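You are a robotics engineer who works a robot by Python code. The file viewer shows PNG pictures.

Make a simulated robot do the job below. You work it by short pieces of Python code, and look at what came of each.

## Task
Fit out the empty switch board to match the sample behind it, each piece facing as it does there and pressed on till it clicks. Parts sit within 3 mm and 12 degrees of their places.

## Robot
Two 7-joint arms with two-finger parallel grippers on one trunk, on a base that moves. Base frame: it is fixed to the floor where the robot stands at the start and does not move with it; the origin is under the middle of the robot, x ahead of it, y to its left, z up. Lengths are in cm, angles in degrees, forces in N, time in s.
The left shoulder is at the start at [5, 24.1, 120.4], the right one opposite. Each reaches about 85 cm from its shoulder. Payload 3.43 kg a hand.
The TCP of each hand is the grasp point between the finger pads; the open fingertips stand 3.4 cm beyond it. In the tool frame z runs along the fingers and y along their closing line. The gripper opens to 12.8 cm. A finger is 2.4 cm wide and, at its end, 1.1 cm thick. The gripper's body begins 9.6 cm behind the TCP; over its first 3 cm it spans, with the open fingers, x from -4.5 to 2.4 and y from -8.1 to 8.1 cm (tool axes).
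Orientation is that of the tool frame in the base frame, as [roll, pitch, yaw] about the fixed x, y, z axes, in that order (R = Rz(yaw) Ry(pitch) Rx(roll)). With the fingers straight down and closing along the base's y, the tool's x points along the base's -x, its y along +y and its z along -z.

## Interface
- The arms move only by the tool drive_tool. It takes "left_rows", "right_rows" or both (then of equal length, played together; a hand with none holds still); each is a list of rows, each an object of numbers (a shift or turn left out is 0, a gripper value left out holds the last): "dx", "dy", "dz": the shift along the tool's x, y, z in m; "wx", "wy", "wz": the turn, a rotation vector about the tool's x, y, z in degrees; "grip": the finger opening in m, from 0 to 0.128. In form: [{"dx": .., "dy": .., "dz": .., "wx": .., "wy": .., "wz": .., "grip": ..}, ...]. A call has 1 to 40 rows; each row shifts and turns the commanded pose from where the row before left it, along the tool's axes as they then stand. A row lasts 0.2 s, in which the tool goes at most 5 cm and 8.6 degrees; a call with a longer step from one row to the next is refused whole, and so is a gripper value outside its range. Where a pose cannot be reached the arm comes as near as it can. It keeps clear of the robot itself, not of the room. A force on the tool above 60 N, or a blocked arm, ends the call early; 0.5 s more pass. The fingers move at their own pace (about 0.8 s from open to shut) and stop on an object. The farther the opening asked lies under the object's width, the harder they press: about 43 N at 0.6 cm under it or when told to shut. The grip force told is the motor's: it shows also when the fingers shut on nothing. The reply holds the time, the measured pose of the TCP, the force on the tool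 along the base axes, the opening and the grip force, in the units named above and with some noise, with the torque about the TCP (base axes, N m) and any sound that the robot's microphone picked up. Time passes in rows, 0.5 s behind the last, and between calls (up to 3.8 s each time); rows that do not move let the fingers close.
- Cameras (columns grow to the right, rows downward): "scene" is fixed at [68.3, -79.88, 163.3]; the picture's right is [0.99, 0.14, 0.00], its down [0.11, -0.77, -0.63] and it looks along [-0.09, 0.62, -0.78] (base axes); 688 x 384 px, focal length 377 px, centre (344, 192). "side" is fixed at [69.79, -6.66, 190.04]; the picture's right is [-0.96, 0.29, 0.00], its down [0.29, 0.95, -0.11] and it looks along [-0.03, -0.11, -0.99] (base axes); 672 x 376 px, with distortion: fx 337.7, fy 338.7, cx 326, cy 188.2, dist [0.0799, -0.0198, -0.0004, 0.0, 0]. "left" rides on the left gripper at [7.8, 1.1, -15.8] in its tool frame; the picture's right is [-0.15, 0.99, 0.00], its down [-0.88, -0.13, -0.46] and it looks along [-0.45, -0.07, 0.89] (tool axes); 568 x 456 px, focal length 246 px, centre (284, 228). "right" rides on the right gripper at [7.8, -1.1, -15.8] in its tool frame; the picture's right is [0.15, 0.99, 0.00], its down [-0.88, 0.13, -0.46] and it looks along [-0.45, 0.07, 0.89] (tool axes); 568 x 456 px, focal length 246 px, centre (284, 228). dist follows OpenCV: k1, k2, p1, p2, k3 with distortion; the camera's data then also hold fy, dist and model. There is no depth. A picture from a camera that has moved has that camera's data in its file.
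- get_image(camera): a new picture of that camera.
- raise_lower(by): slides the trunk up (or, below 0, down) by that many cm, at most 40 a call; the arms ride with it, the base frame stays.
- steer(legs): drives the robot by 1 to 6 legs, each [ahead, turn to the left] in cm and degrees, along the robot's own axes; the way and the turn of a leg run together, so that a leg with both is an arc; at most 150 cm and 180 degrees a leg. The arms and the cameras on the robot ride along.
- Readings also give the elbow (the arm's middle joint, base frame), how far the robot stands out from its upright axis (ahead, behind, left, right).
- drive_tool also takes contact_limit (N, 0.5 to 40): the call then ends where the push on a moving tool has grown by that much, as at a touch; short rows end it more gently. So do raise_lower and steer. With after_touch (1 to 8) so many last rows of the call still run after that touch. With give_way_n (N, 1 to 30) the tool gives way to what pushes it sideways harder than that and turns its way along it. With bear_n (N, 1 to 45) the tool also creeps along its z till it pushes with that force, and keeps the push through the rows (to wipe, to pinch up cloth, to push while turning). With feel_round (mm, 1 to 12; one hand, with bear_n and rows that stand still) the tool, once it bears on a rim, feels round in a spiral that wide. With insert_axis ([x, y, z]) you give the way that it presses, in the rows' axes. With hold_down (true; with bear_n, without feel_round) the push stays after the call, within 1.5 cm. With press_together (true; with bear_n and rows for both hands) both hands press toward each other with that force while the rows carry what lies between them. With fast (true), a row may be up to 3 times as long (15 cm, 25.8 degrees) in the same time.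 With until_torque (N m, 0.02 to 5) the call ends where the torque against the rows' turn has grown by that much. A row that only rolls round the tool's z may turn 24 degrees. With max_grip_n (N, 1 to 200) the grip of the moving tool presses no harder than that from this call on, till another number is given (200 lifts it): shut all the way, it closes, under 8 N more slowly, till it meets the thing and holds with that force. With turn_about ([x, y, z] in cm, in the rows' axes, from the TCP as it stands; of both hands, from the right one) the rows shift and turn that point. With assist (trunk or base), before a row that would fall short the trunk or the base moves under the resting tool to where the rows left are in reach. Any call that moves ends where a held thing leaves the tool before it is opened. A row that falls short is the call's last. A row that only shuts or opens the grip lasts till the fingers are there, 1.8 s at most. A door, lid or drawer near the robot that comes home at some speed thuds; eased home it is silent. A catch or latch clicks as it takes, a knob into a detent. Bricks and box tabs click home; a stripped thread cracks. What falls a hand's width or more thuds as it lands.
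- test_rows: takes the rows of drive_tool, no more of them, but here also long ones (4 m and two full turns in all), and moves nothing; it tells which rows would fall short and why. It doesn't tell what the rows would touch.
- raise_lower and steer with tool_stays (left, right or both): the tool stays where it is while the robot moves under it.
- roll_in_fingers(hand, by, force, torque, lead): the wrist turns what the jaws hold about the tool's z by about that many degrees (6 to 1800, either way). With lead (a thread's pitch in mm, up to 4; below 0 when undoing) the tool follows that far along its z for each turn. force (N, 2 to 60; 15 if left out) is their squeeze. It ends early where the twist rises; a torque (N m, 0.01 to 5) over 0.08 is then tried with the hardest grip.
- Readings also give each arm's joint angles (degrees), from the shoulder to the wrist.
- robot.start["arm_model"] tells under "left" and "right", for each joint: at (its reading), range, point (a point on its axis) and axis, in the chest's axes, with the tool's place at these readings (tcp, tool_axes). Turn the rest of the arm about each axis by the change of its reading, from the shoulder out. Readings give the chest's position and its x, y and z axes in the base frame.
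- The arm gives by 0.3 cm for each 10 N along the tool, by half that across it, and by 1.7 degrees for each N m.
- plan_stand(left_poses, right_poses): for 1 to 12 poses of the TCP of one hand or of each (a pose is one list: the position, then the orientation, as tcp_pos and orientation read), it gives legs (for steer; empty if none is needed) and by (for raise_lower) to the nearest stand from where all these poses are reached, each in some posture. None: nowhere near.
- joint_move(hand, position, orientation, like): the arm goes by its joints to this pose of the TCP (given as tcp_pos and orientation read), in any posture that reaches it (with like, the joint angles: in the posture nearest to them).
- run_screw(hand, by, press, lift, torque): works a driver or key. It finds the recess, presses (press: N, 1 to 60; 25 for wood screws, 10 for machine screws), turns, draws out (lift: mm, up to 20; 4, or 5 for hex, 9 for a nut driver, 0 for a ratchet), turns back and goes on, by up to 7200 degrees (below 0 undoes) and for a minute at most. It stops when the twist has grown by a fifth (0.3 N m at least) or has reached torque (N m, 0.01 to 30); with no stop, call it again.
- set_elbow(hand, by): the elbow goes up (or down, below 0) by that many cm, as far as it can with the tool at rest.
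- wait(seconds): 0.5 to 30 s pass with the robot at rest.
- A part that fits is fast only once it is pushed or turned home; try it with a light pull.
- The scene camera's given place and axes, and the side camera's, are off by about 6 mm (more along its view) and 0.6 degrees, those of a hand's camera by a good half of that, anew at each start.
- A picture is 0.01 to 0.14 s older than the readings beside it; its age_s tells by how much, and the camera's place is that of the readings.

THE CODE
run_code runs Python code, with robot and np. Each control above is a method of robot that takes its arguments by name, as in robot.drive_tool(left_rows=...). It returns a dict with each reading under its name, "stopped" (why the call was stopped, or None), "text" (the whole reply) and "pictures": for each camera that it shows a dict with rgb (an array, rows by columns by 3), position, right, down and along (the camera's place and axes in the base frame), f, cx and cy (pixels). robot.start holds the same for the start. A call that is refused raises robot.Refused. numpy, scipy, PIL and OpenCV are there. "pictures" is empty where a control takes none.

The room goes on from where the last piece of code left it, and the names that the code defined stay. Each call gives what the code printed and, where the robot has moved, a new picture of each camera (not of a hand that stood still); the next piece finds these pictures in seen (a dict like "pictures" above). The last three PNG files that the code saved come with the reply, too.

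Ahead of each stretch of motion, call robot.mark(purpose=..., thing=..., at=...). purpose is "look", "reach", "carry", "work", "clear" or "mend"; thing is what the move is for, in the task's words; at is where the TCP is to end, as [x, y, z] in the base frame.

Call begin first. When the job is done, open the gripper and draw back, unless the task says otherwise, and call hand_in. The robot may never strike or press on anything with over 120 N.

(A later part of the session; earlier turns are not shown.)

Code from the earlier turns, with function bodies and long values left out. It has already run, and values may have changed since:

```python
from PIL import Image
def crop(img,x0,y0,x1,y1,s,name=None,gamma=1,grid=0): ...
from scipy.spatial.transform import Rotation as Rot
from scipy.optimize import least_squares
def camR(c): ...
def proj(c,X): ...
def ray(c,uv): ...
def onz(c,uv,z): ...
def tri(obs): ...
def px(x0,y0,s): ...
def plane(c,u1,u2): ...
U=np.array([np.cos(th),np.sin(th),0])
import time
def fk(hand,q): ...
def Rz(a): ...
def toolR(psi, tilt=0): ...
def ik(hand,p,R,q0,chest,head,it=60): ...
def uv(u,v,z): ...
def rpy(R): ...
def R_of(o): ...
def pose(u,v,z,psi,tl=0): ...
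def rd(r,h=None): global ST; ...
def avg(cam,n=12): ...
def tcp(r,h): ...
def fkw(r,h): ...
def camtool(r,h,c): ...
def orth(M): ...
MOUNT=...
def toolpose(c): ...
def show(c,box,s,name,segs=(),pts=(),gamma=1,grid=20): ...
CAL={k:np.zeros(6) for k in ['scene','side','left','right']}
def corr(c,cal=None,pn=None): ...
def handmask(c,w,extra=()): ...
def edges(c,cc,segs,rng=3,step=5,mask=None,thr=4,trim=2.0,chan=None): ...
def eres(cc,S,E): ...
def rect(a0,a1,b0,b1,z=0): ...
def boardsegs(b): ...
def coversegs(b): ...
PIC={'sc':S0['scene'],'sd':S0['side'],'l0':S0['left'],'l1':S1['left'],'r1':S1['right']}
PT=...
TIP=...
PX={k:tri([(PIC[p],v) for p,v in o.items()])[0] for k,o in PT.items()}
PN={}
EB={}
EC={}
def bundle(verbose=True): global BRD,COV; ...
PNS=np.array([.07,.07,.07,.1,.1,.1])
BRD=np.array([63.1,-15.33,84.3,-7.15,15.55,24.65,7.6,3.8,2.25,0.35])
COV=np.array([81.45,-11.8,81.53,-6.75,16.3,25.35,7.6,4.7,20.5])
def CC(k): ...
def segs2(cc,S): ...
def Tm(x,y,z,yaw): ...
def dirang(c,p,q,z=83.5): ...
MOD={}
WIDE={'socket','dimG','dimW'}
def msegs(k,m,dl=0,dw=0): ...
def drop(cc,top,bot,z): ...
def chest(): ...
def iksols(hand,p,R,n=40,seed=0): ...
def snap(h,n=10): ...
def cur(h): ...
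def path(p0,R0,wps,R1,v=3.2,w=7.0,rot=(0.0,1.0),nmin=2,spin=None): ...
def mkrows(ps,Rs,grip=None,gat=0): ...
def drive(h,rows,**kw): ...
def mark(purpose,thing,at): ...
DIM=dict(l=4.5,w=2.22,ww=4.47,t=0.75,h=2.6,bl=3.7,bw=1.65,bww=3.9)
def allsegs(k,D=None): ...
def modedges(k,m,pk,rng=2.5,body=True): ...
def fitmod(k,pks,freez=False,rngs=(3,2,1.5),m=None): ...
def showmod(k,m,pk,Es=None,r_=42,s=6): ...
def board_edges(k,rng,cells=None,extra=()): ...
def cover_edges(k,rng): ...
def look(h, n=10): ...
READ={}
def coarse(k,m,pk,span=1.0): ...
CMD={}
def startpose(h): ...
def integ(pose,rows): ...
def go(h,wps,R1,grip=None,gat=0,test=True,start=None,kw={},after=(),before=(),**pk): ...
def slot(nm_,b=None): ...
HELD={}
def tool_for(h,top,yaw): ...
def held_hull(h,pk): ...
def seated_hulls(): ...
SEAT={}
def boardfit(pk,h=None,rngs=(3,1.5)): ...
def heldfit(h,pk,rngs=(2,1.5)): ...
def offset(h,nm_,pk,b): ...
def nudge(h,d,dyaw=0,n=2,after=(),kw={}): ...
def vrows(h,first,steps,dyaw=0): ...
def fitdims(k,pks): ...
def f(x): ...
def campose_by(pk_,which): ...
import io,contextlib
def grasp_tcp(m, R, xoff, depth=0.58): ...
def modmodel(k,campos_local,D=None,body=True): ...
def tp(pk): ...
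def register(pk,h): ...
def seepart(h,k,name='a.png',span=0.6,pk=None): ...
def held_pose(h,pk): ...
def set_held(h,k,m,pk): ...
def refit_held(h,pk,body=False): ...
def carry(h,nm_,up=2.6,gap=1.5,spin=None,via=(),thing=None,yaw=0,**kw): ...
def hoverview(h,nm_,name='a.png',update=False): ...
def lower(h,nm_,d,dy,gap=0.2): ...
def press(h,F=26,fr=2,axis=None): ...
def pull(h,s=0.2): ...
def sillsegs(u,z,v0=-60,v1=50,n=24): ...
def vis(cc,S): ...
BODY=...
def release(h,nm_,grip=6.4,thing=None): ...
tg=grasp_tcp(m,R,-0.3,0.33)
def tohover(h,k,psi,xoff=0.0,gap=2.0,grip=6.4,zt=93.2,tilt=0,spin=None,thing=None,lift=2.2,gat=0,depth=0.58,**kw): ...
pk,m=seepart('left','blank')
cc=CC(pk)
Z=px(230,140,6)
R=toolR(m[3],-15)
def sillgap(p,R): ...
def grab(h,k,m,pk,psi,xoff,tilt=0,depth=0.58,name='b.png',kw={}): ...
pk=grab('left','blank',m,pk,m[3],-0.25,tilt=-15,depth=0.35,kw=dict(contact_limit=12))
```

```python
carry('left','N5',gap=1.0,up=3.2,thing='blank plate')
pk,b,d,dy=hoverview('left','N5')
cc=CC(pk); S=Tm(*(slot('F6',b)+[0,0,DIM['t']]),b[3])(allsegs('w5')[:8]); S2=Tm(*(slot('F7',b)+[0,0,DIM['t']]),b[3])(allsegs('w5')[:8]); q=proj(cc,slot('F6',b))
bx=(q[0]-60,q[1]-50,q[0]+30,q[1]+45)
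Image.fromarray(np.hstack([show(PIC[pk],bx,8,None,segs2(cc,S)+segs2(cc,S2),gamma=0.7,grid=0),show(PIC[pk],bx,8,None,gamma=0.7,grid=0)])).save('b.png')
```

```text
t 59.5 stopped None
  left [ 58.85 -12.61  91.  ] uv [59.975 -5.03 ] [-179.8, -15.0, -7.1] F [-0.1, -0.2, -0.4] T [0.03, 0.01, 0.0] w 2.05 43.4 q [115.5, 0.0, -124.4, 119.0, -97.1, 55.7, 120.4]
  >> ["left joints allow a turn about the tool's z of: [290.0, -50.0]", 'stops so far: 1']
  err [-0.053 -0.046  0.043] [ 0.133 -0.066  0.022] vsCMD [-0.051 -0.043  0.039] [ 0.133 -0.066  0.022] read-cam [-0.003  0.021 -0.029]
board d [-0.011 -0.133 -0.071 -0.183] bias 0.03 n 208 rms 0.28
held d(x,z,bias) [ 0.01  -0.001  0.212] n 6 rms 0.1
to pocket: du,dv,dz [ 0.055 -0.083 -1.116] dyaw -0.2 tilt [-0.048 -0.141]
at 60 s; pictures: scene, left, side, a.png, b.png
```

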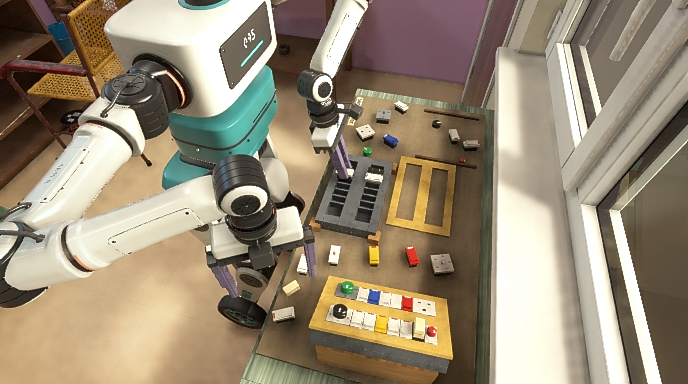

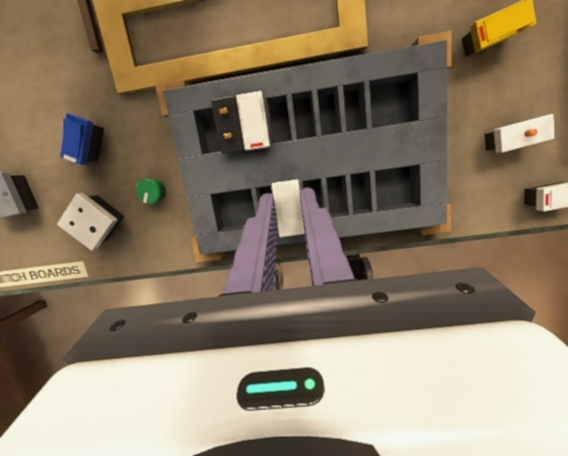

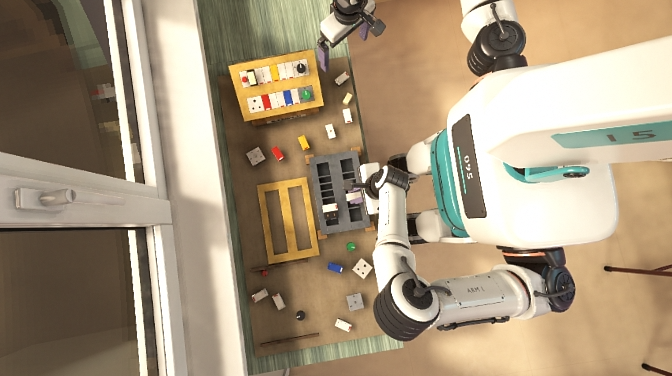

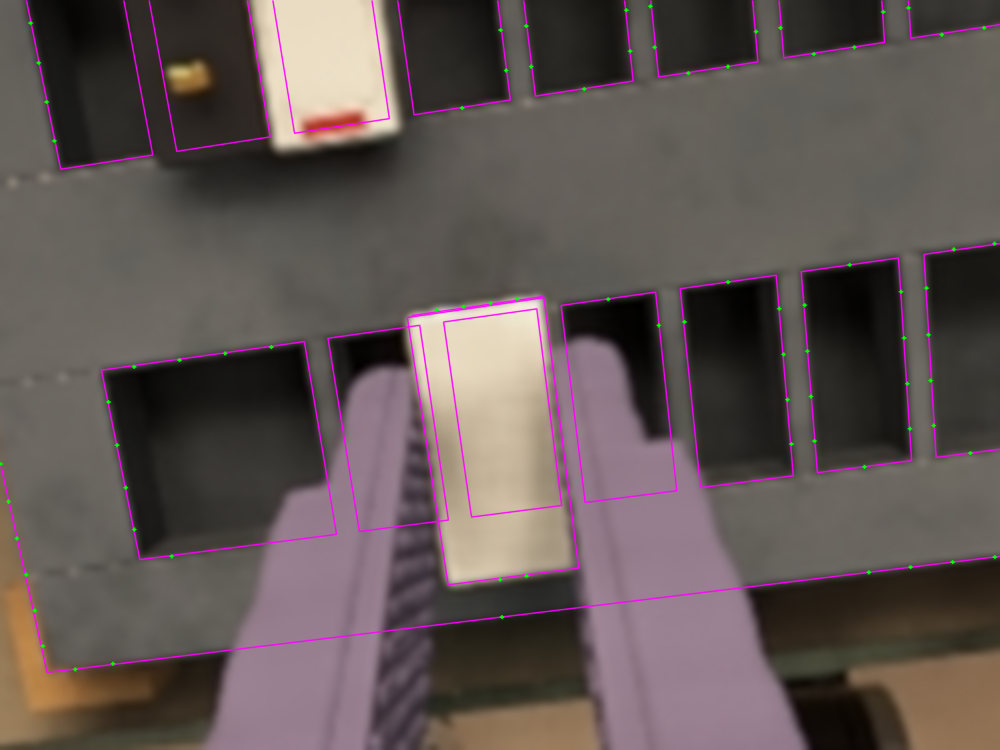

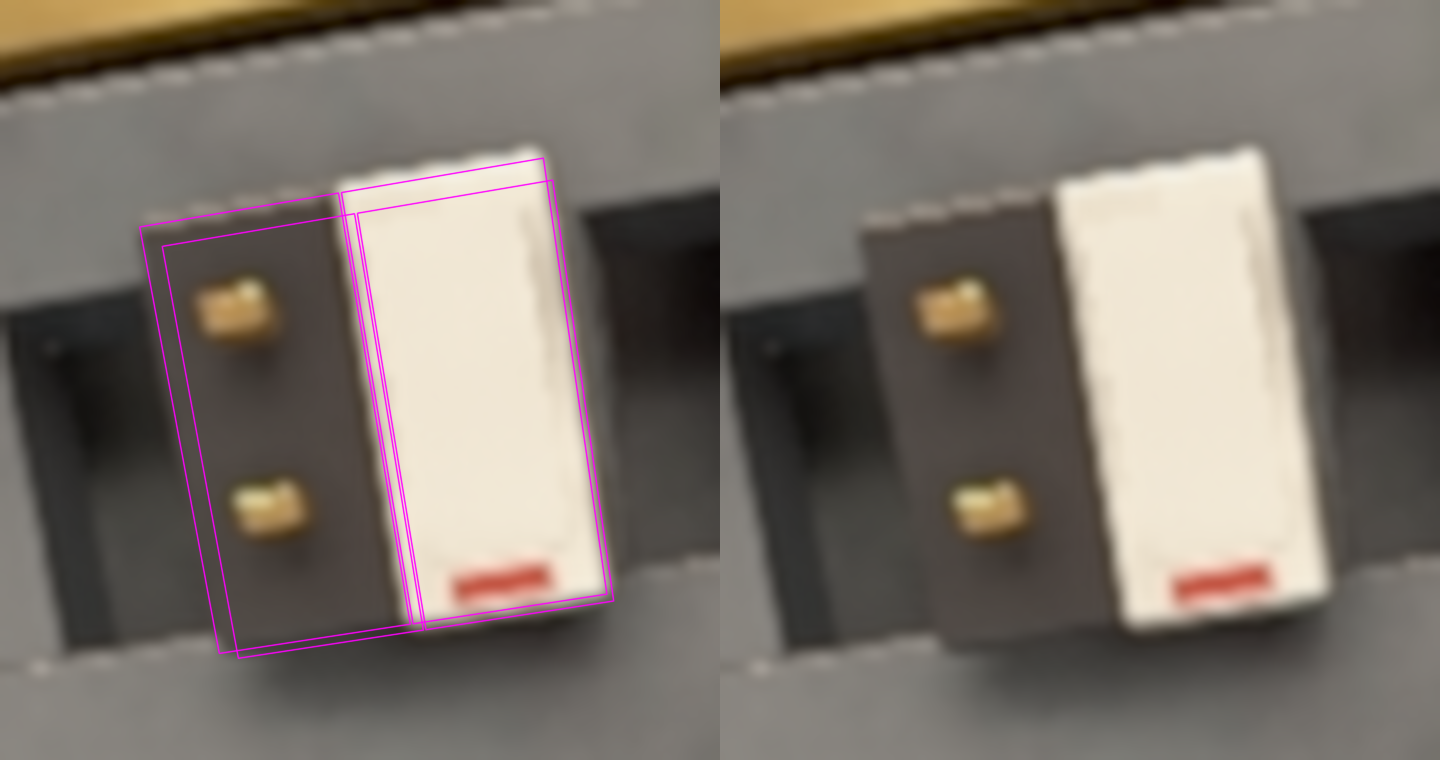

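```python
crop(PIC['r2']['rgb'],300,140,510,305,6.5,'a.png',grid=10,gamma=1.2)
crop(PIC['l1']['rgb'],0,135,140,315,6.5,'b.png',grid=10,gamma=1.3)
crop(PIC['r1']['rgb'],150,205,250,295,10,'c.png',grid=10,gamma=1.0)
P4=np.array([PX[k_] for k_ in ['s1','s2','s3','s4']]); c0=P4.mean(0); nrm=np.linalg.svd(P4-c0)[2][2]; nrm*=np.sign(nrm[2]); print(nrm,(P4-c0)@nrm,(PX['ssock_e']-c0)@nrm)
```

```text
[0.039 0.49  0.871] [-0.042  0.043 -0.043  0.042] 0.3157591600131035
at 60 s; pictures: a.png, b.png, c.png
```

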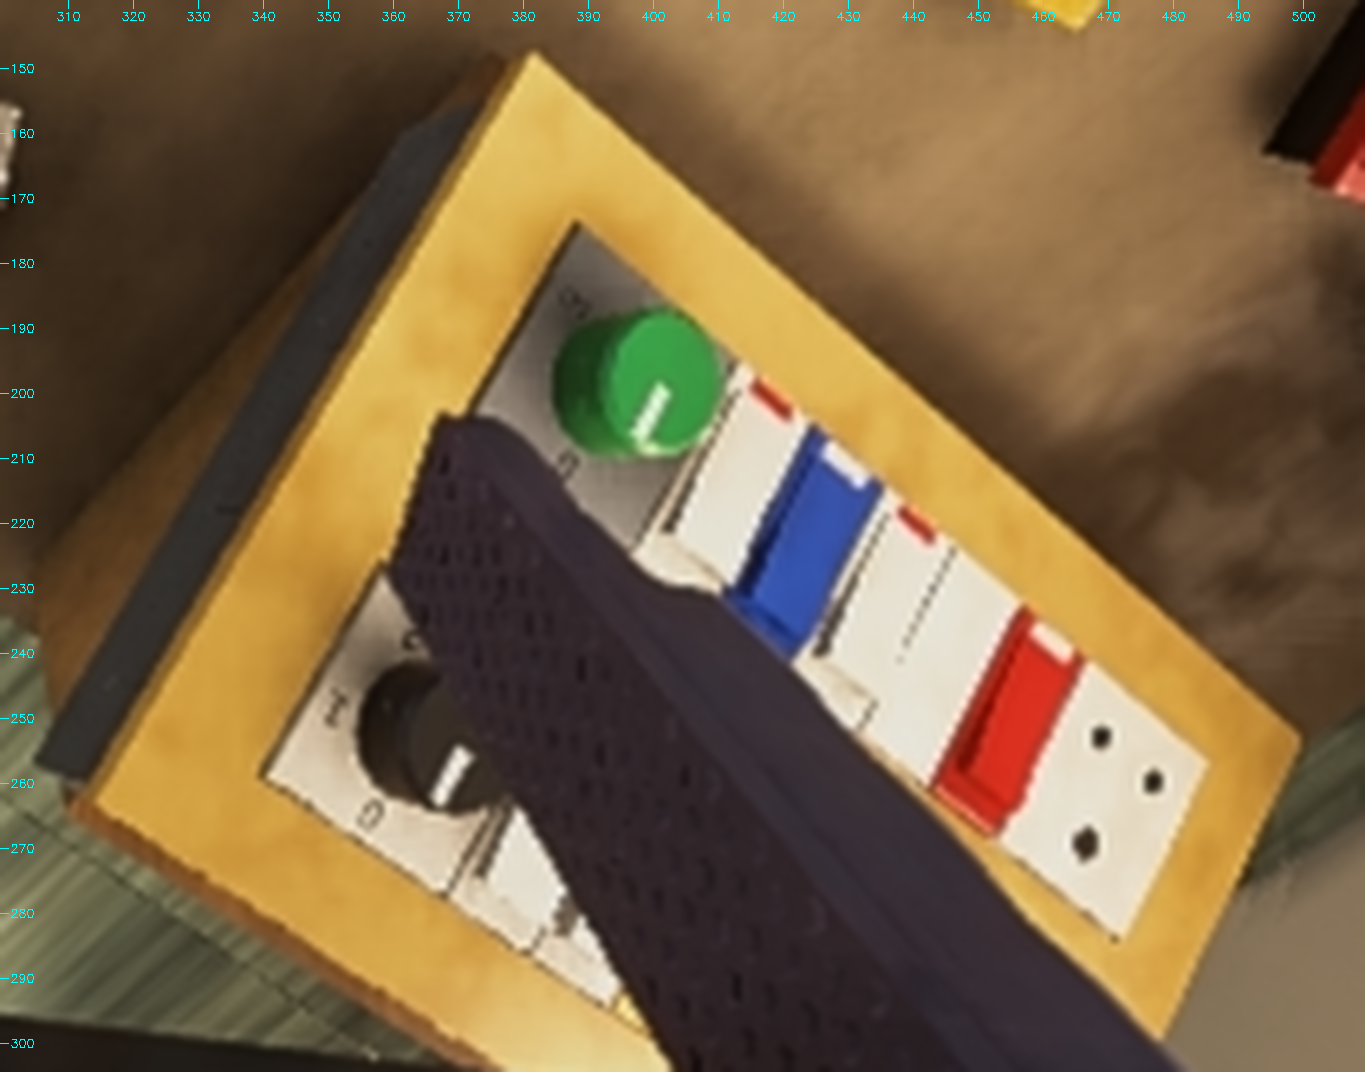

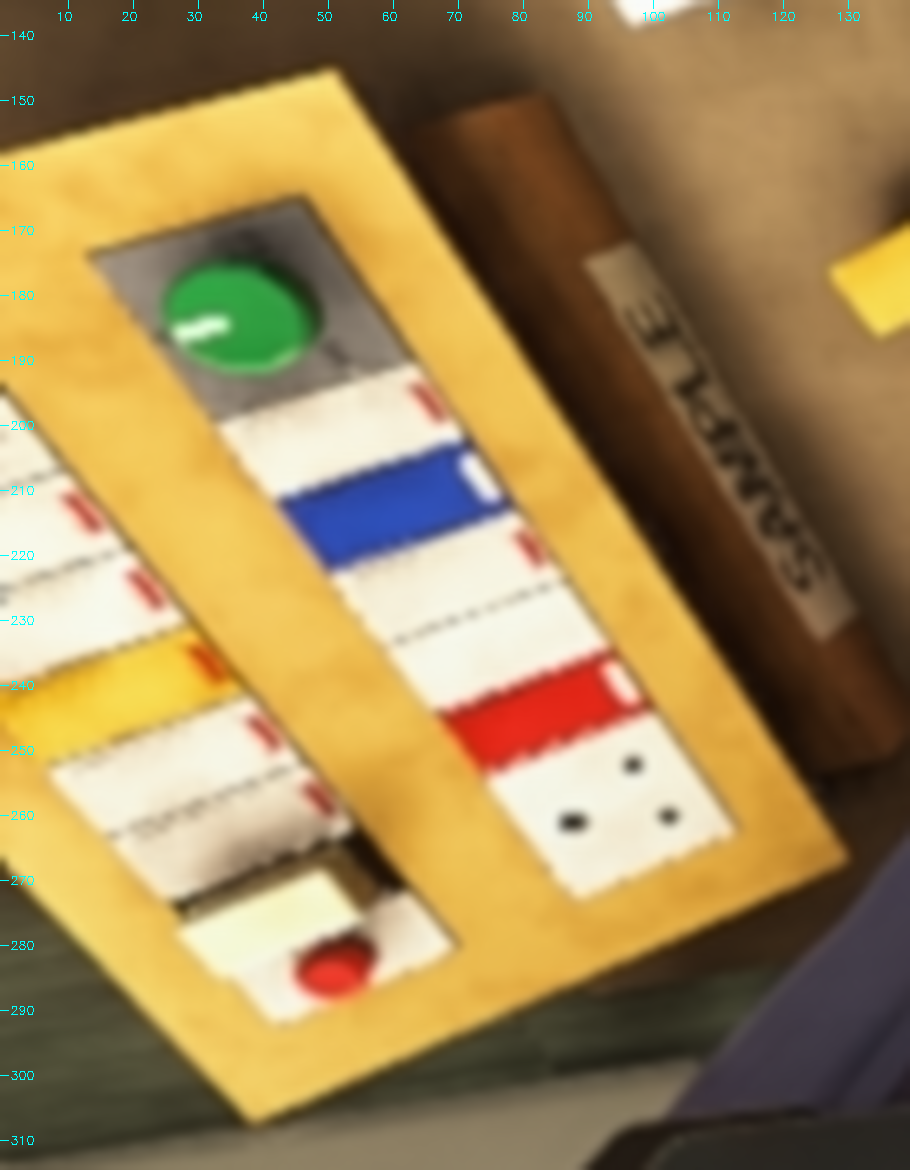

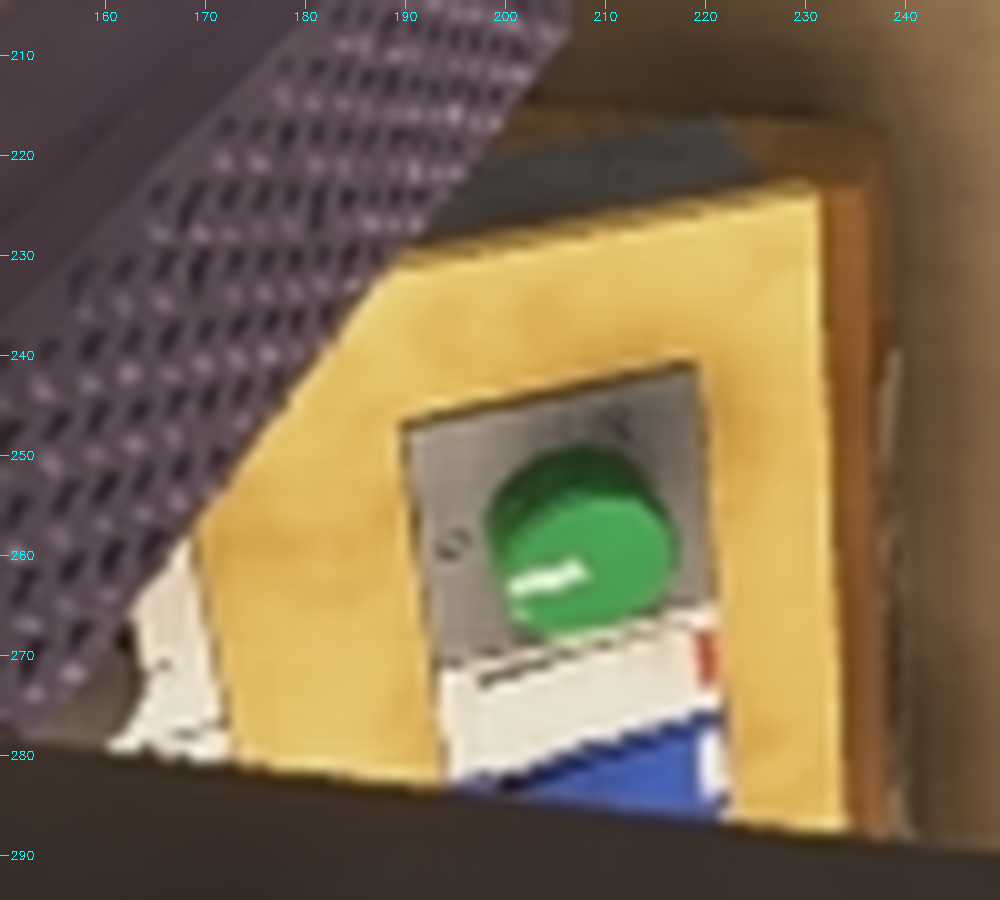

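```python
def insert(h,nm_,d,dy,F=26,thing=None,need=1.45):
    mark('work',thing or HELD[h][0],cur(h)[0]+d-[0,0,1.65])
    pk,b,d,dy=lower(h,nm_,d,dy)
    if np.hypot(d[0],d[1])>0.17: print('OFF'); return False
    R=cur(h)[1]; ax=None if R[2,2]<-0.995 else R.T@[0,0,-1.]
    press(h,F,axis=ax); pk,b,d,dy=hoverview(h,nm_)
    if d[2]<need: print('NOT DEEP'); return False
    z=d[2]; r=pull(h); pk,b,d,dy=hoverview(h,nm_)
    ok=r[h+'_mean force'][2]<-2.8 and z-d[2]<0.08; print('FAST' if ok else 'LOOSE?'); return ok
ok=insert('left','N5',d,dy,thing='blank plate')
```

```text
t 60.3 stopped None
  left [ 58.73 -12.54  89.94] uv [59.847 -4.976] [-179.8, -14.9, -7.6] F [0.7, 0.3, 0.5] T [-0.01, 0.0, -0.01] w 2.05 42.8 q [114.7, -1.0, -125.8, 118.4, -98.5, 54.4, 121.0]
  >> ["left joints allow a turn about the tool's z of: [290.0, -50.0]", 'stops so far: 1']
board d [-0.124 -0.107  0.01  -0.029] bias 0.06 n 215 rms 0.26
held d(x,z,bias) [ 0.009 -0.001  0.223] n 6 rms 0.09
to pocket: du,dv,dz [ 0.049 -0.035 -0.06 ] dyaw 0.31 tilt [ 0.053 -0.156]
t 78.9 stopped None
  left [ 58.75 -12.68  88.37] uv [59.885 -5.112] [-179.4, -14.5, -7.9] F [-4.4, 3.3, 8.3] T [0.08, 0.15, 0.15] w 2.05 43.3 q [110.5, -0.5, -125.6, 116.9, -101.1, 56.6, 120.6]
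  >> ["left joints allow a turn about the tool's z of: [290.0, -80.0]", 'the left tool went since the first touch: [0.01, 0.02, -0.34]', 'stops so far: 1']
board d [-0.173 -0.112 -0.076 -0.124] bias 0.1 n 241 rms 0.22
held d(x,z,bias) [ 0.005 -0.001  0.22 ] n 6 rms 0.09
to pocket: du,dv,dz [-0.053  0.028  1.442] dyaw 0.37 tilt [ 0.499 -0.55 ]
NOT DEEP
at 79 s; pictures: scene, left, side, a.png
```

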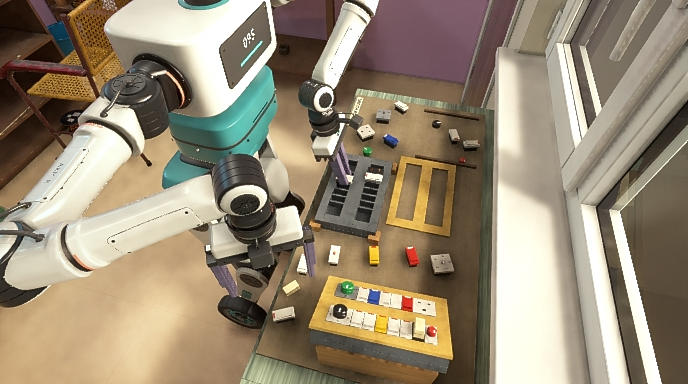

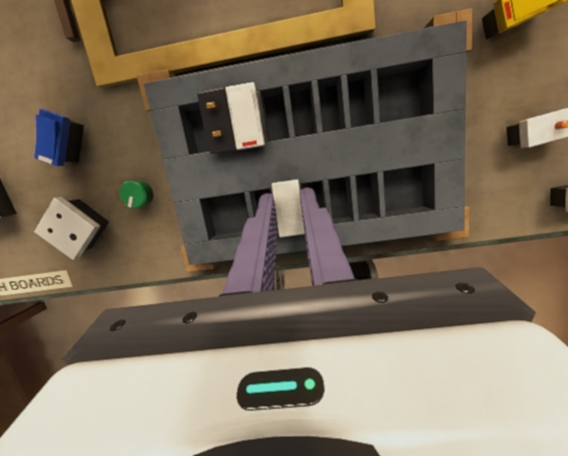

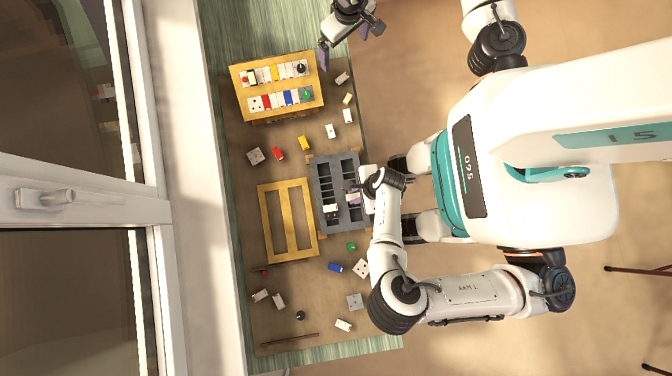

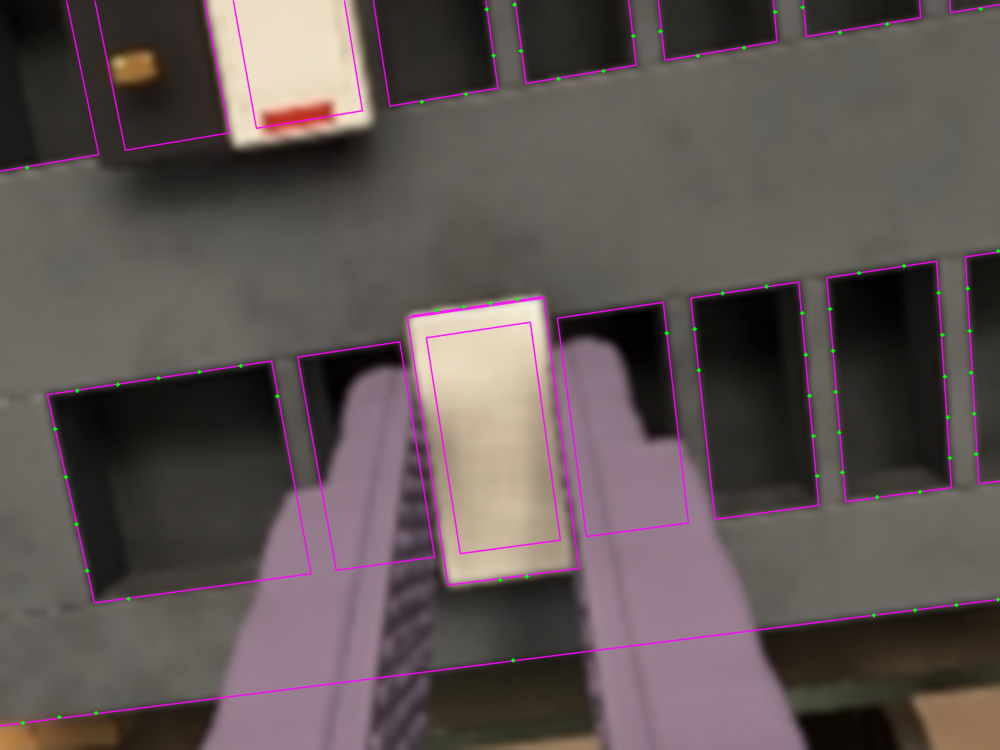

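```python
R=cur('left')[1]; ax=[float(a) for a in R.T@[0,0,-1.]]
try:
    r=drive('left',[{}]*6,bear_n=26,insert_axis=ax)
except robot.Refused as e: print('refused',e)
pk,b,d,dy=hoverview('left','N5')
```

```text
t 80.3 stopped None
  left [ 58.73 -12.68  88.35] uv [59.865 -5.115] [-179.5, -14.9, -7.7] F [-3.8, 5.6, 27.0] T [0.03, 0.22, -0.01] w 2.05 43.0 q [110.3, -0.6, -125.6, 116.9, -101.7, 56.8, 121.2]
  >> ["left joints allow a turn about the tool's z of: [260.0, -90.0]", 'stops so far: 1']
board d [-0.195 -0.047 -0.092 -0.147] bias 0.09 n 240 rms 0.22
held d(x,z,bias) [ 0.005 -0.001  0.22 ] n 6 rms 0.09
to pocket: du,dv,dz [-0.058  0.027  1.459] dyaw 0.28 tilt [ 0.091 -0.453]
at 80 s; pictures: scene, side, a.png
```

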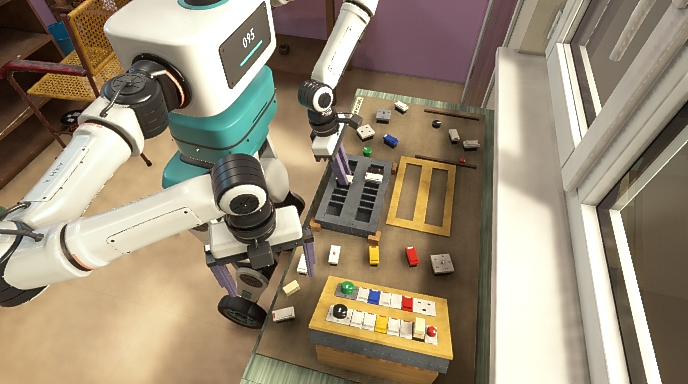

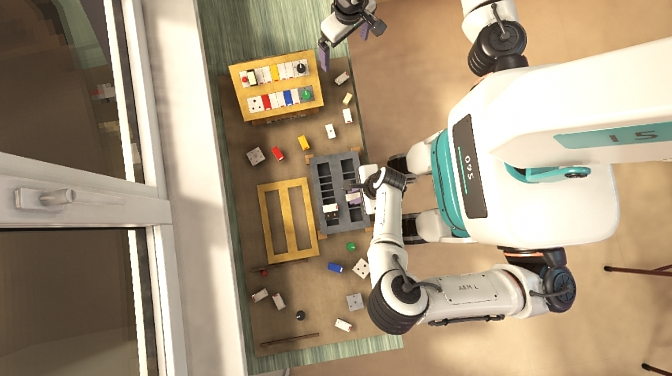

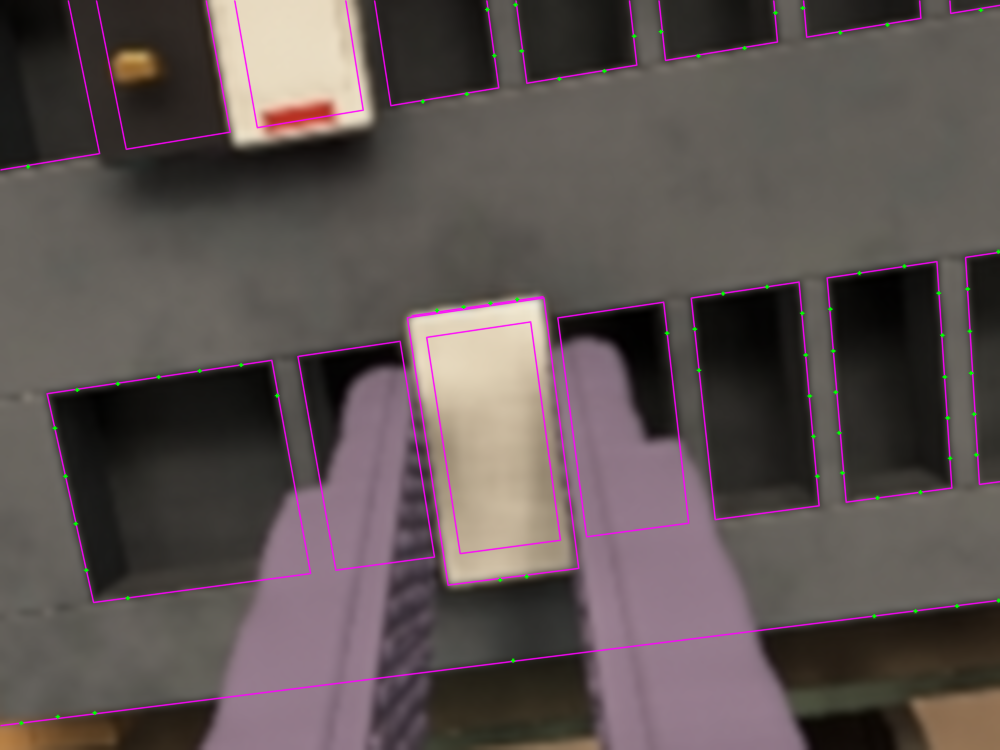

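```python
def wrow(h,dv,**k):
    u=cur(h)[1].T@np.array(dv,float)/100; return dict(dx=float(u[0]),dy=float(u[1]),dz=float(u[2]),**k)
mark('mend','blank plate',cur('left')[0])
pk0=pk; c0=held_pose('left',pk)[0]-b[:3]+BRD[:3]
r=drive('left',[wrow('left',[0,-0.05,0.4]),wrow('left',[-0.03,0,0.4]),{'grip':0.028},wrow('left',[0,0,0.45]),{},{'grip':0.0}])
pk=look('left'); b,_=boardfit(pk,'left'); p,R=tp(pk); p=p-b[:3]+BRD[:3]; k_,t_,Rm=HELD['left']; t2=R.T@(c0-p); print('old',t_,'new',t2); HELD['left']=(k_,np.array([t2[0],0,t2[2]]),Rm)
pk,b,d,dy=hoverview('left','N5')
```

```text
t 82.3 stopped None
  left [ 58.82 -12.7   88.81] uv [59.957 -5.123] [-179.6, -15.0, -7.6] F [-0.3, 0.1, -0.2] T [-0.01, 0.0, 0.02] w 2.05 42.9 q [110.6, -0.3, -125.1, 117.2, -101.4, 57.2, 121.2]
  >> ["left joints allow a turn about the tool's z of: [290.0, -80.0]", 'stops so far: 1']
board d [-0.026 -0.025 -0.1   -0.073] bias 0.09 n 234 rms 0.27
old [-0.161  0.     2.978] new [-0.287 -0.008  3.258]
board d [-0.026 -0.025 -0.1   -0.075] bias 0.09 n 236 rms 0.28
held d(x,z,bias) [-0.004 -0.001  0.251] n 7 rms 0.09
to pocket: du,dv,dz [-0.064  0.033  1.459] dyaw 0.21 tilt [ 0.021 -0.381]
at 82 s; pictures: scene, left, side, a.png
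```

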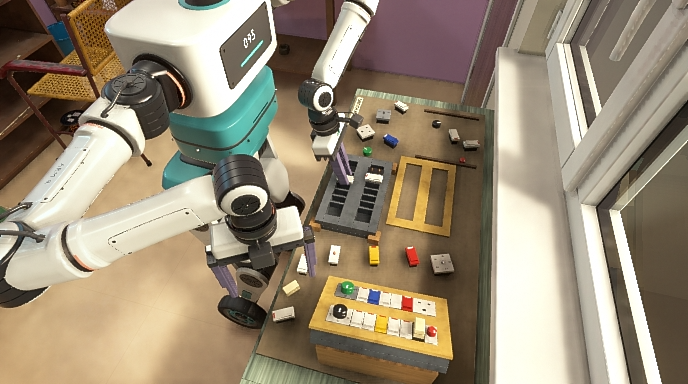

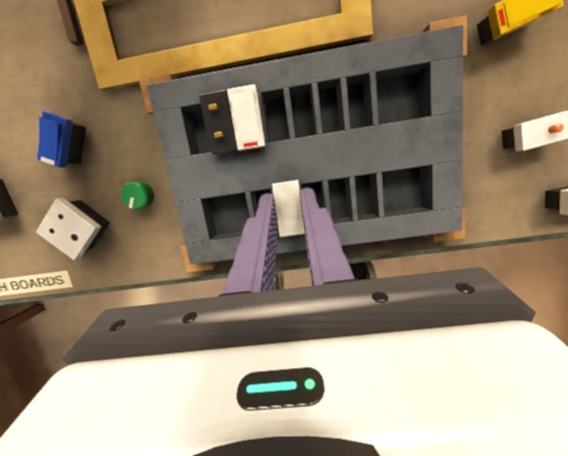

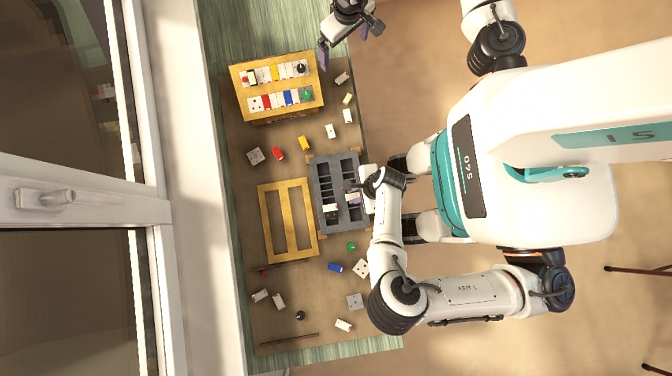

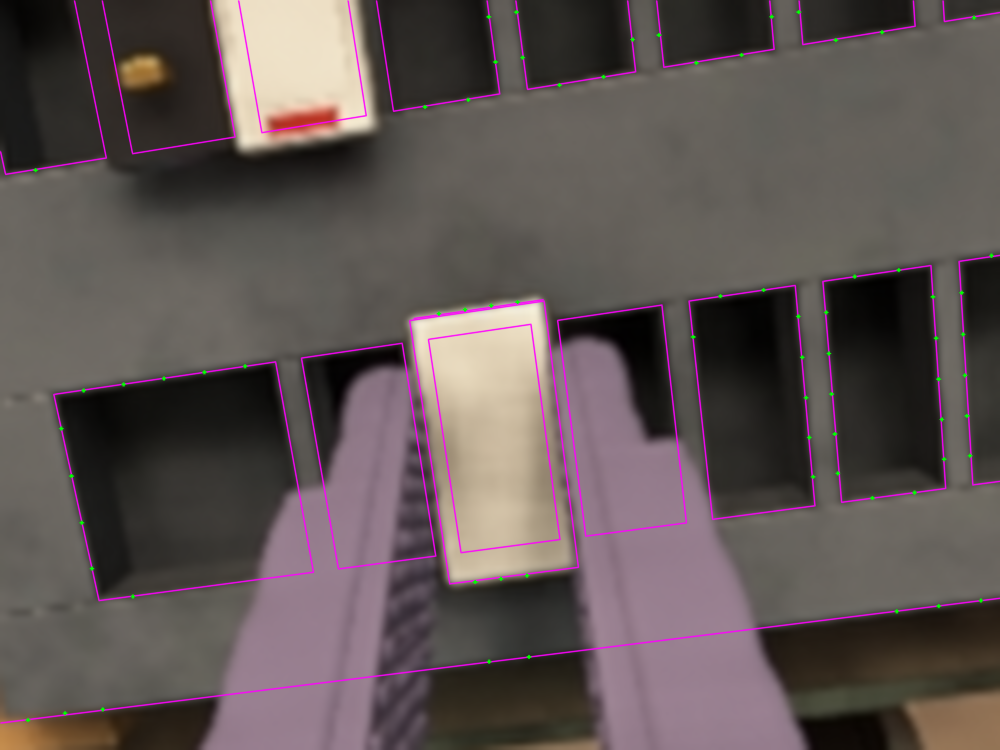

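```python
mark('work','blank plate',cur('left')[0]-[0,0,0.3])
pkA=pk
R=cur('left')[1]; ax=[float(a) for a in R.T@[0,0,-1.]]
r=drive('left',[{}]*7,bear_n=24,insert_axis=ax)
pk,b,d,dy=hoverview('left','N5')
def campose_by(pk_,h='left'):
    c=PIC[pk_]
    with contextlib.redirect_stdout(io.StringIO()): E_=boardfit(pk_,h)[1]
    S=boardsegs(BRD)[0]
    s=least_squares(lambda x:np.r_[(eres(corr(c,None,x[:6]),S,E_)+x[6]*(E_[:,0]>=4))/0.3,x/[1,1,1,1,1,1,1]],np.zeros(7),loss='soft_l1')
    p,R=toolpose(c); R=Rot.from_rotvec(np.radians(s.x[3:6])).as_matrix()@R
    return p+s.x[:3],R
for k_ in [pk0,pkA,pk]:
    p,R=campose_by(k_); print(k_,p,rpy(R))
```

```text
t 83.9 stopped None
  left [ 58.85 -12.85  88.27] uv [60.006 -5.268] [-179.7, -15.4, -7.6] F [-1.2, 4.4, 22.5] T [0.07, 0.06, 0.05] w 2.05 42.8 q [110.1, -0.5, -125.3, 117.0, -102.4, 57.3, 121.7]
  >> ["left joints allow a turn about the tool's z of: [270.0, -80.0]", 'heard: snap', 'stops so far: 1']
board d [-0.099 -0.097 -0.043 -0.042] bias 0.09 n 237 rms 0.24
held d(x,z,bias) [-0.002 -0.001  0.235] n 7 rms 0.08
to pocket: du,dv,dz [-0.061  0.036  1.703] dyaw 0.24 tilt [-0.271 -0.301]
l30 [ 58.975 -12.662  88.538] [-179.523  -14.775   -7.546]
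l32 [ 59.017 -12.667  88.833] [-179.619  -14.911   -7.448]
l33 [ 58.989 -12.659  88.589] [-179.694  -15.182   -7.462]
at 84 s; pictures: scene, side, a.png
```

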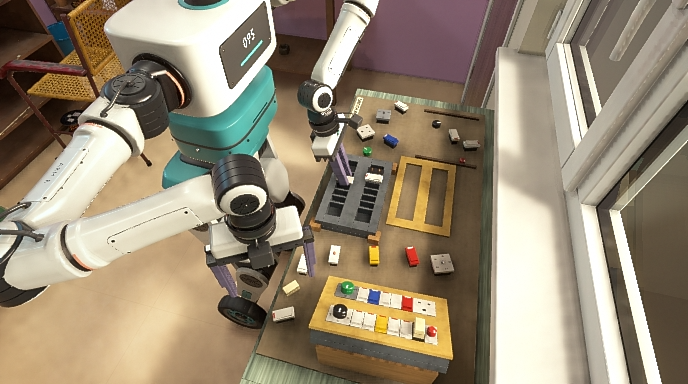

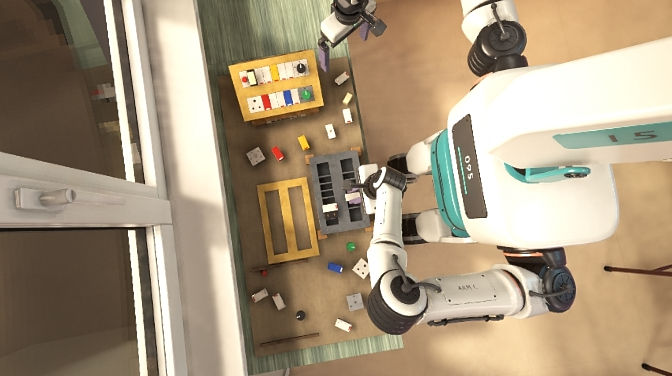

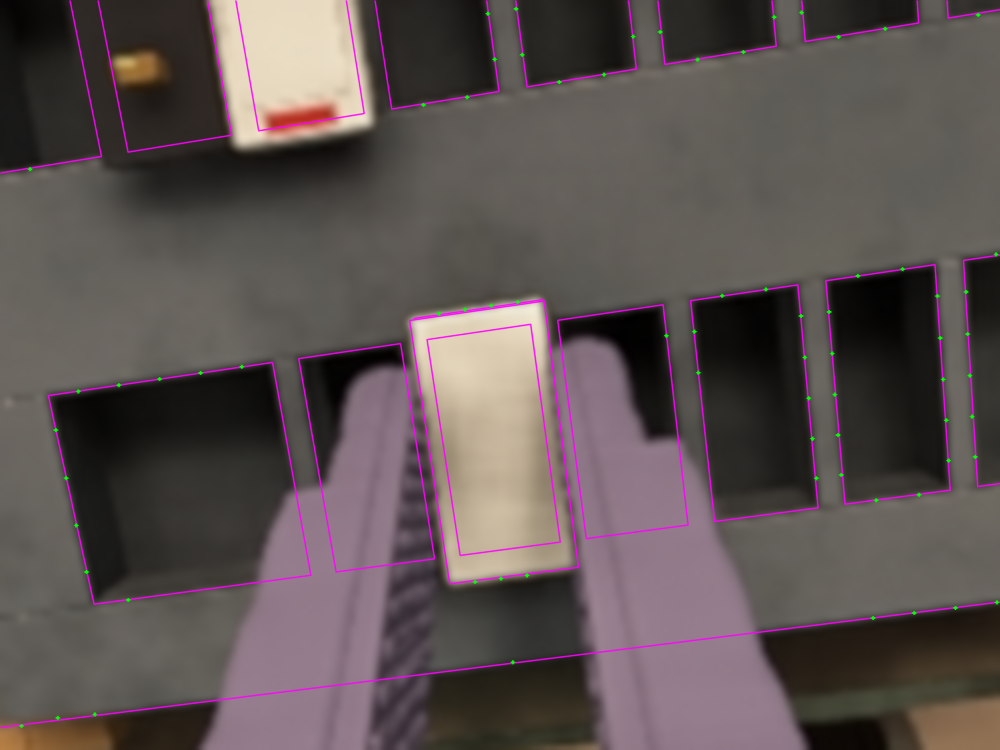

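```python
print([(k_,READ[k_]['t']) for k_ in READ])
sv=dict(SEAT); hv=dict(HELD)
def bedges(pk_,seat,held):
    SEAT.clear(); SEAT.update(seat); HELD.clear()
    if held: HELD['left']=held
    PN.pop(pk_,None)
    with contextlib.redirect_stdout(io.StringIO()): E_=boardfit(pk_,'left')[1]
    SEAT.clear(); SEAT.update(sv); HELD.clear(); HELD.update(hv); return E_[::2]
RmL=Rot.from_euler('xyz',[180,0,-90],degrees=True).as_matrix()
EB['l16']=bedges('l16',{},('w5',np.array([0.06,0,2.86]),RmL)); EB['l23']=bedges('l23',{'F6':'w5'},('holder',np.array([0.38,0,2.95]),RmL))
EB['l30']=bedges('l30',sv,hv['left']); EB['l27']=bedges('l27',sv,hv['left'])
for k_ in ['l16','l23','l30','l27','l19','l25']: EC[k_]=cover_edges(k_,4)[::2]
CONTACT=['l16','l23','l30']; EXTRA=[0.1]
def bundle(verbose=True):
    global BRD,COV
    used=[k for k in PIC if k in EB or k in EC or any(k in o for o in PT.values())]
    cams=list(CAL); pn=[k for k in used if PIC[k]['cam'] in MOUNT]; pk=list(PT)
    x0=np.r_[np.concatenate([CAL[k] for k in cams]),BRD,COV,EXTRA,np.concatenate([PN.get(k,np.zeros(6)) for k in pn]),np.concatenate([PX[k] for k in pk])]
    TPS={k:toolpose(PIC[k]) for k in pn}
    def un(x):
        cal={k:x[6*i:6*i+6] for i,k in enumerate(cams)}; b=x[24:34]; cv=x[34:43]; o=44
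        p={k:x[o+6*i:o+6*i+6] for i,k in enumerate(pn)}; o+=6*len(pn)
        return cal,b,cv,p,{k:x[o+3*i:o+3*i+3] for i,k in enumerate(pk)}
    def f(x,parts=False):
        cal,b,cv,p,X=un(x); cc={k:corr(PIC[k],cal[PIC[k]['cam']],p.get(k)) for k in used}; r={}
        r['prior']=np.concatenate([cal[k]/(np.array([.25,.25,.3,.3,.3,.3]) if k in MOUNT else np.array([.5,.5,.8,.5,.5,.5])) for k in cams]+[p[k]/PNS for k in pn]+[(b-BRD)/5,(cv-COV)/5,[x[43]/0.3]])
        r['pts']=np.concatenate([(proj(cc[q],X[k])-v)/0.6 for k in pk for q,v in PT[k].items()])
        for h,k in (('left','l1'),('right','r1')):
            c=PIC[k]; tp_,R=TPS[k]; c2=corr(c,cal[h])
            r['tip'+h]=np.concatenate([(proj(c2,R@(np.array(a)+[0,np.sign(a[1])*x[43],0])+tp_)-v)/0.5 for a,v in TIP[h]])
        r['contact']=np.array([((np.array([[-1.2,0,3.4],[1.2,0,3.4]])@(Rot.from_rotvec(np.radians(p[k][3:])).as_matrix()@TPS[k][1]).T+TPS[k][0]+p[k][:3])[:,2].min()-b[2])/0.02 for k in CONTACT])
        SB=boardsegs(b)[0]; SC=coversegs(cv)[0]
        for k in EB: r['b'+k]=eres(cc[k],SB,EB[k])/0.6
        for k in EC: r['c'+k]=eres(cc[k],SC,EC[k])/0.8
        return r if parts else np.concatenate(list(r.values()))
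    s=least_squares(f,x0,loss='soft_l1',f_scale=1.5,x_scale='jac',max_nfev=14)
    cal,BRD,COV,p,X=un(s.x); CAL.update(cal); PN.update(p); PX.update(X); EXTRA[0]=s.x[43]
    if verbose:
        print({k:(len(v),round(float(np.sqrt(np.mean(v**2))),2)) for k,v in f(s.x,True).items() if len(v)})
        sd=np.sqrt(np.diag(np.linalg.pinv(s.jac.T@s.jac)))
        for i,k in enumerate(cams): print(k,CAL[k],sd[6*i:6*i+6])
        print('BRD',BRD,sd[24:28]); print('COV',COV,'extra',EXTRA); print({k:p[k].round(2).tolist() for k in p})
OLD=dict(BRD=BRD.copy(),COV=COV.copy(),CAL={k:v.copy() for k,v in CAL.items()},PX={k:v.copy() for k,v in PX.items()})
t0=time.time(); bundle(); print(time.time()-t0)
print([ (k_,PX[k_]) for k_ in ['sock_e','sock_1','sock_2','lab1','lab2','lab3','indpeg']])
```

```text
[('l11', 15.4), ('l12', 18.0), ('l13', 21.1), ('l14', 21.7), ('l15', 23.7), ('l16', 29.0), ('l17', 30.4), ('l18', 34.0), ('l19', 38.4), ('l20', 40.7), ('l21', 43.7), ('l22', 44.7), ('l23', 48.0), ('l24', 48.9), ('l25', 53.7), ('l26', 55.9), ('l27', 59.5), ('l28', 60.3), ('l29', 78.9), ('l30', 80.3), ('l31', 82.3), ('l32', 82.3), ('l33', 83.9)]
{'prior': (128, 0.6), 'pts': (196, 0.42), 'tipleft': (8, 0.35), 'tipright': (8, 0.41), 'contact': (3, 0.57), 'bsc': (67, 0.34), 'bsd': (98, 0.29), 'bl0': (35, 0.52), 'bl1': (228, 0.45), 'br1': (70, 0.35), 'br2': (20, 0.9), 'bl13': (234, 0.24), 'bl16': (128, 0.28), 'bl23': (118, 0.27), 'bl30': (120, 0.38), 'bl27': (104, 0.43), 'csc': (20, 0.15), 'csd': (20, 0.1), 'cl1': (31, 0.2), 'cr1': (2, 0.4), 'cl2': (57, 0.06), 'cl11': (71, 0.12), 'cl12': (79, 0.12), 'cl13': (47, 0.18), 'cl16': (28, 0.21), 'cl23': (31, 0.27), 'cl30': (14, 0.7), 'cl27': (14, 0.54), 'cl19': (18, 0.08), 'cl25': (11, 0.17)}
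scene [ 0.021 -0.063  0.592 -0.139 -0.089 -0.251] [0.283 0.266 0.224 0.148 0.159 0.154]
side [-0.059  0.043 -0.604  0.18   0.124  0.191] [0.408 0.398 0.181 0.211 0.218 0.105]
left [-0.199  0.045 -0.335  0.436  0.351  0.109] [0.031 0.031 0.036 0.062 0.059 0.072]
right [-0.1    0.055  0.269  0.185  0.422 -0.009] [0.065 0.061 0.081 0.153 0.152 0.092]
BRD [ 62.941 -15.448  84.904  -7.234  15.661  24.601   7.631   3.839   2.252   0.448] [0.031 0.031 0.032 0.075]
COV [ 81.212 -11.888  81.899  -6.828  16.282  25.234   7.633   4.633  20.279] extra [np.float64(0.15407840949417734)]
{'l0': [-0.02, -0.01, 0.01, -0.01, -0.01, -0.02], 'l1': [0.05, -0.1, -0.14, -0.09, -0.01, 0.04], 'r1': [0.01, 0.03, 0.01, -0.02, 0.01, 0.04], 'r2': [-0.03, -0.04, -0.01, -0.03, 0.0, -0.02], 'l2': [0.02, 0.02, -0.01, 0.02, -0.01, -0.01], 'l11': [-0.06, 0.05, -0.0, -0.0, 0.02, -0.02], 'l12': [-0.01, -0.09, -0.01, -0.03, 0.0, -0.0], 'l13': [0.04, -0.11, -0.05, -0.01, 0.03, -0.23], 'l16': [-0.0, 0.03, 0.13, -0.01, 0.05, 0.06], 'l19': [0.01, 0.03, -0.01, 0.01, 0.0, 0.0], 'l23': [-0.03, 0.11, 0.01, -0.02, -0.03, -0.03], 'l25': [0.03, -0.0, -0.0, -0.0, -0.0, 0.0], 'l27': [-0.09, 0.07, 0.01, -0.05, -0.01, 0.05], 'l30': [0.08, -0.02, 0.05, 0.04, 0.07, 0.07]}
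22.620505332946777
[('sock_e', array([62.094,  8.501, 83.952])), ('sock_1', array([63.302, 10.482, 83.946])), ('sock_2', array([64.368,  8.917, 83.918])), ('lab1', array([56.728, 14.032, 81.419])), ('lab2', array([58.788, 13.765, 81.396])), ('lab3', array([60.61 , 28.826, 81.321])), ('indpeg', array([ 59.973, -35.146,  84.287]))]
at 84 s; pictures: none, as the robot has not moved
```

```python
for k_ in MOD: MOD[k_]=MOD[k_]+[-0.11,-0.05,0,0]; MOD[k_][2]=83.92
def sillgap(p,R):
    Q=BODY@R.T+p; du=96.65-Q@U; dz=Q[:,2]-97.8
    return float(np.where((du>0)&(dz>0),np.hypot(du,dz),np.maximum(du,dz)).min())
DEP=0.52
def pull(h,s=0.17):
    F=ST[h+'_contact_force']; s=s+max(F[2],0)*0.03; row=wrow(h,[0,0,s/2])
    r=drive(h,[row,row,{},{}]); print('  pull mean force',r[h+'_mean force']); CMD[h]=cur(h); return r
r=pull('left')
def fingergap(k,m,psi,xoff,w,tilt=0):
    from matplotlib.path import Path
    R=toolR(psi,tilt); tg=grasp_tcp(m,R,xoff,DEP); out={}
    for sy in(-1,1):
        Fp=np.array([[x,sy*(w/2+y),3.4] for x in np.linspace(-1.2,1.2,7) for y in np.linspace(0,1.35,5)])@R.T+tg
        for k2,m2 in MOD.items():
            if k2==k or k2 in SEAT.values(): continue
            Q=np.abs((Fp-m2[:3])@Rz(m2[3]))[:,:2]-[2.25,2.24 if k2 in WIDE else 1.11]; g=np.where((Q>0).all(1),np.hypot(*Q.T),Q.max(1)).min()
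            if g<1.5: out[k2]=round(min(g,out.get(k2,9)),2)
    return out
for k_,pk_ in [('w7','l20'),('w6','l20')]:
    register(pk_,'left'); MOD[k_]=fitmod(k_,[pk_],m=coarse(k_,MOD[k_],pk_,0.5),rngs=(2,1.5))[0]
try: print(fingergap('w7',MOD['w7'],MOD['w7'][3]-90,-0.3,5.8))
except Exception as e: print(e)
Image.fromarray(np.hstack([showmod(k_,MOD[k_],'l20',r_=45,s=7) for k_ in ['w7','w6']])).save('a.png')
```

```text
t 84.8 stopped None
  left [ 58.87 -12.84  88.28] uv [60.024 -5.256] [-179.7, -15.1, -7.7] F [-0.2, 0.2, 0.9] T [-0.08, -0.05, 0.02] w 2.05 42.8 q [110.1, -0.2, -125.2, 117.2, -102.2, 57.3, 121.6]
  >> ["left joints allow a turn about the tool's z of: [290.0, -80.0]", 'stops so far: 1']
  pull mean force [-0.2, 0.82, 2.48]
register [ 0.039  0.022  0.047 -0.01   0.027 -0.063] n 36
w7 [ 90.368  11.064  83.92  101.12 ] d [-0.138  0.004 -0.     5.42 ] bias 0.06 n [16] rms 0.08
register [ 0.039  0.022  0.047 -0.01   0.027 -0.063] n 36
w6 [  95.323    7.737   83.92  -167.005] d [ 0.156 -0.011 -0.     0.295] bias -0.02 n [17] rms 0.15
No module named 'matplotlib'
at 85 s; pictures: scene, side, a.png
```

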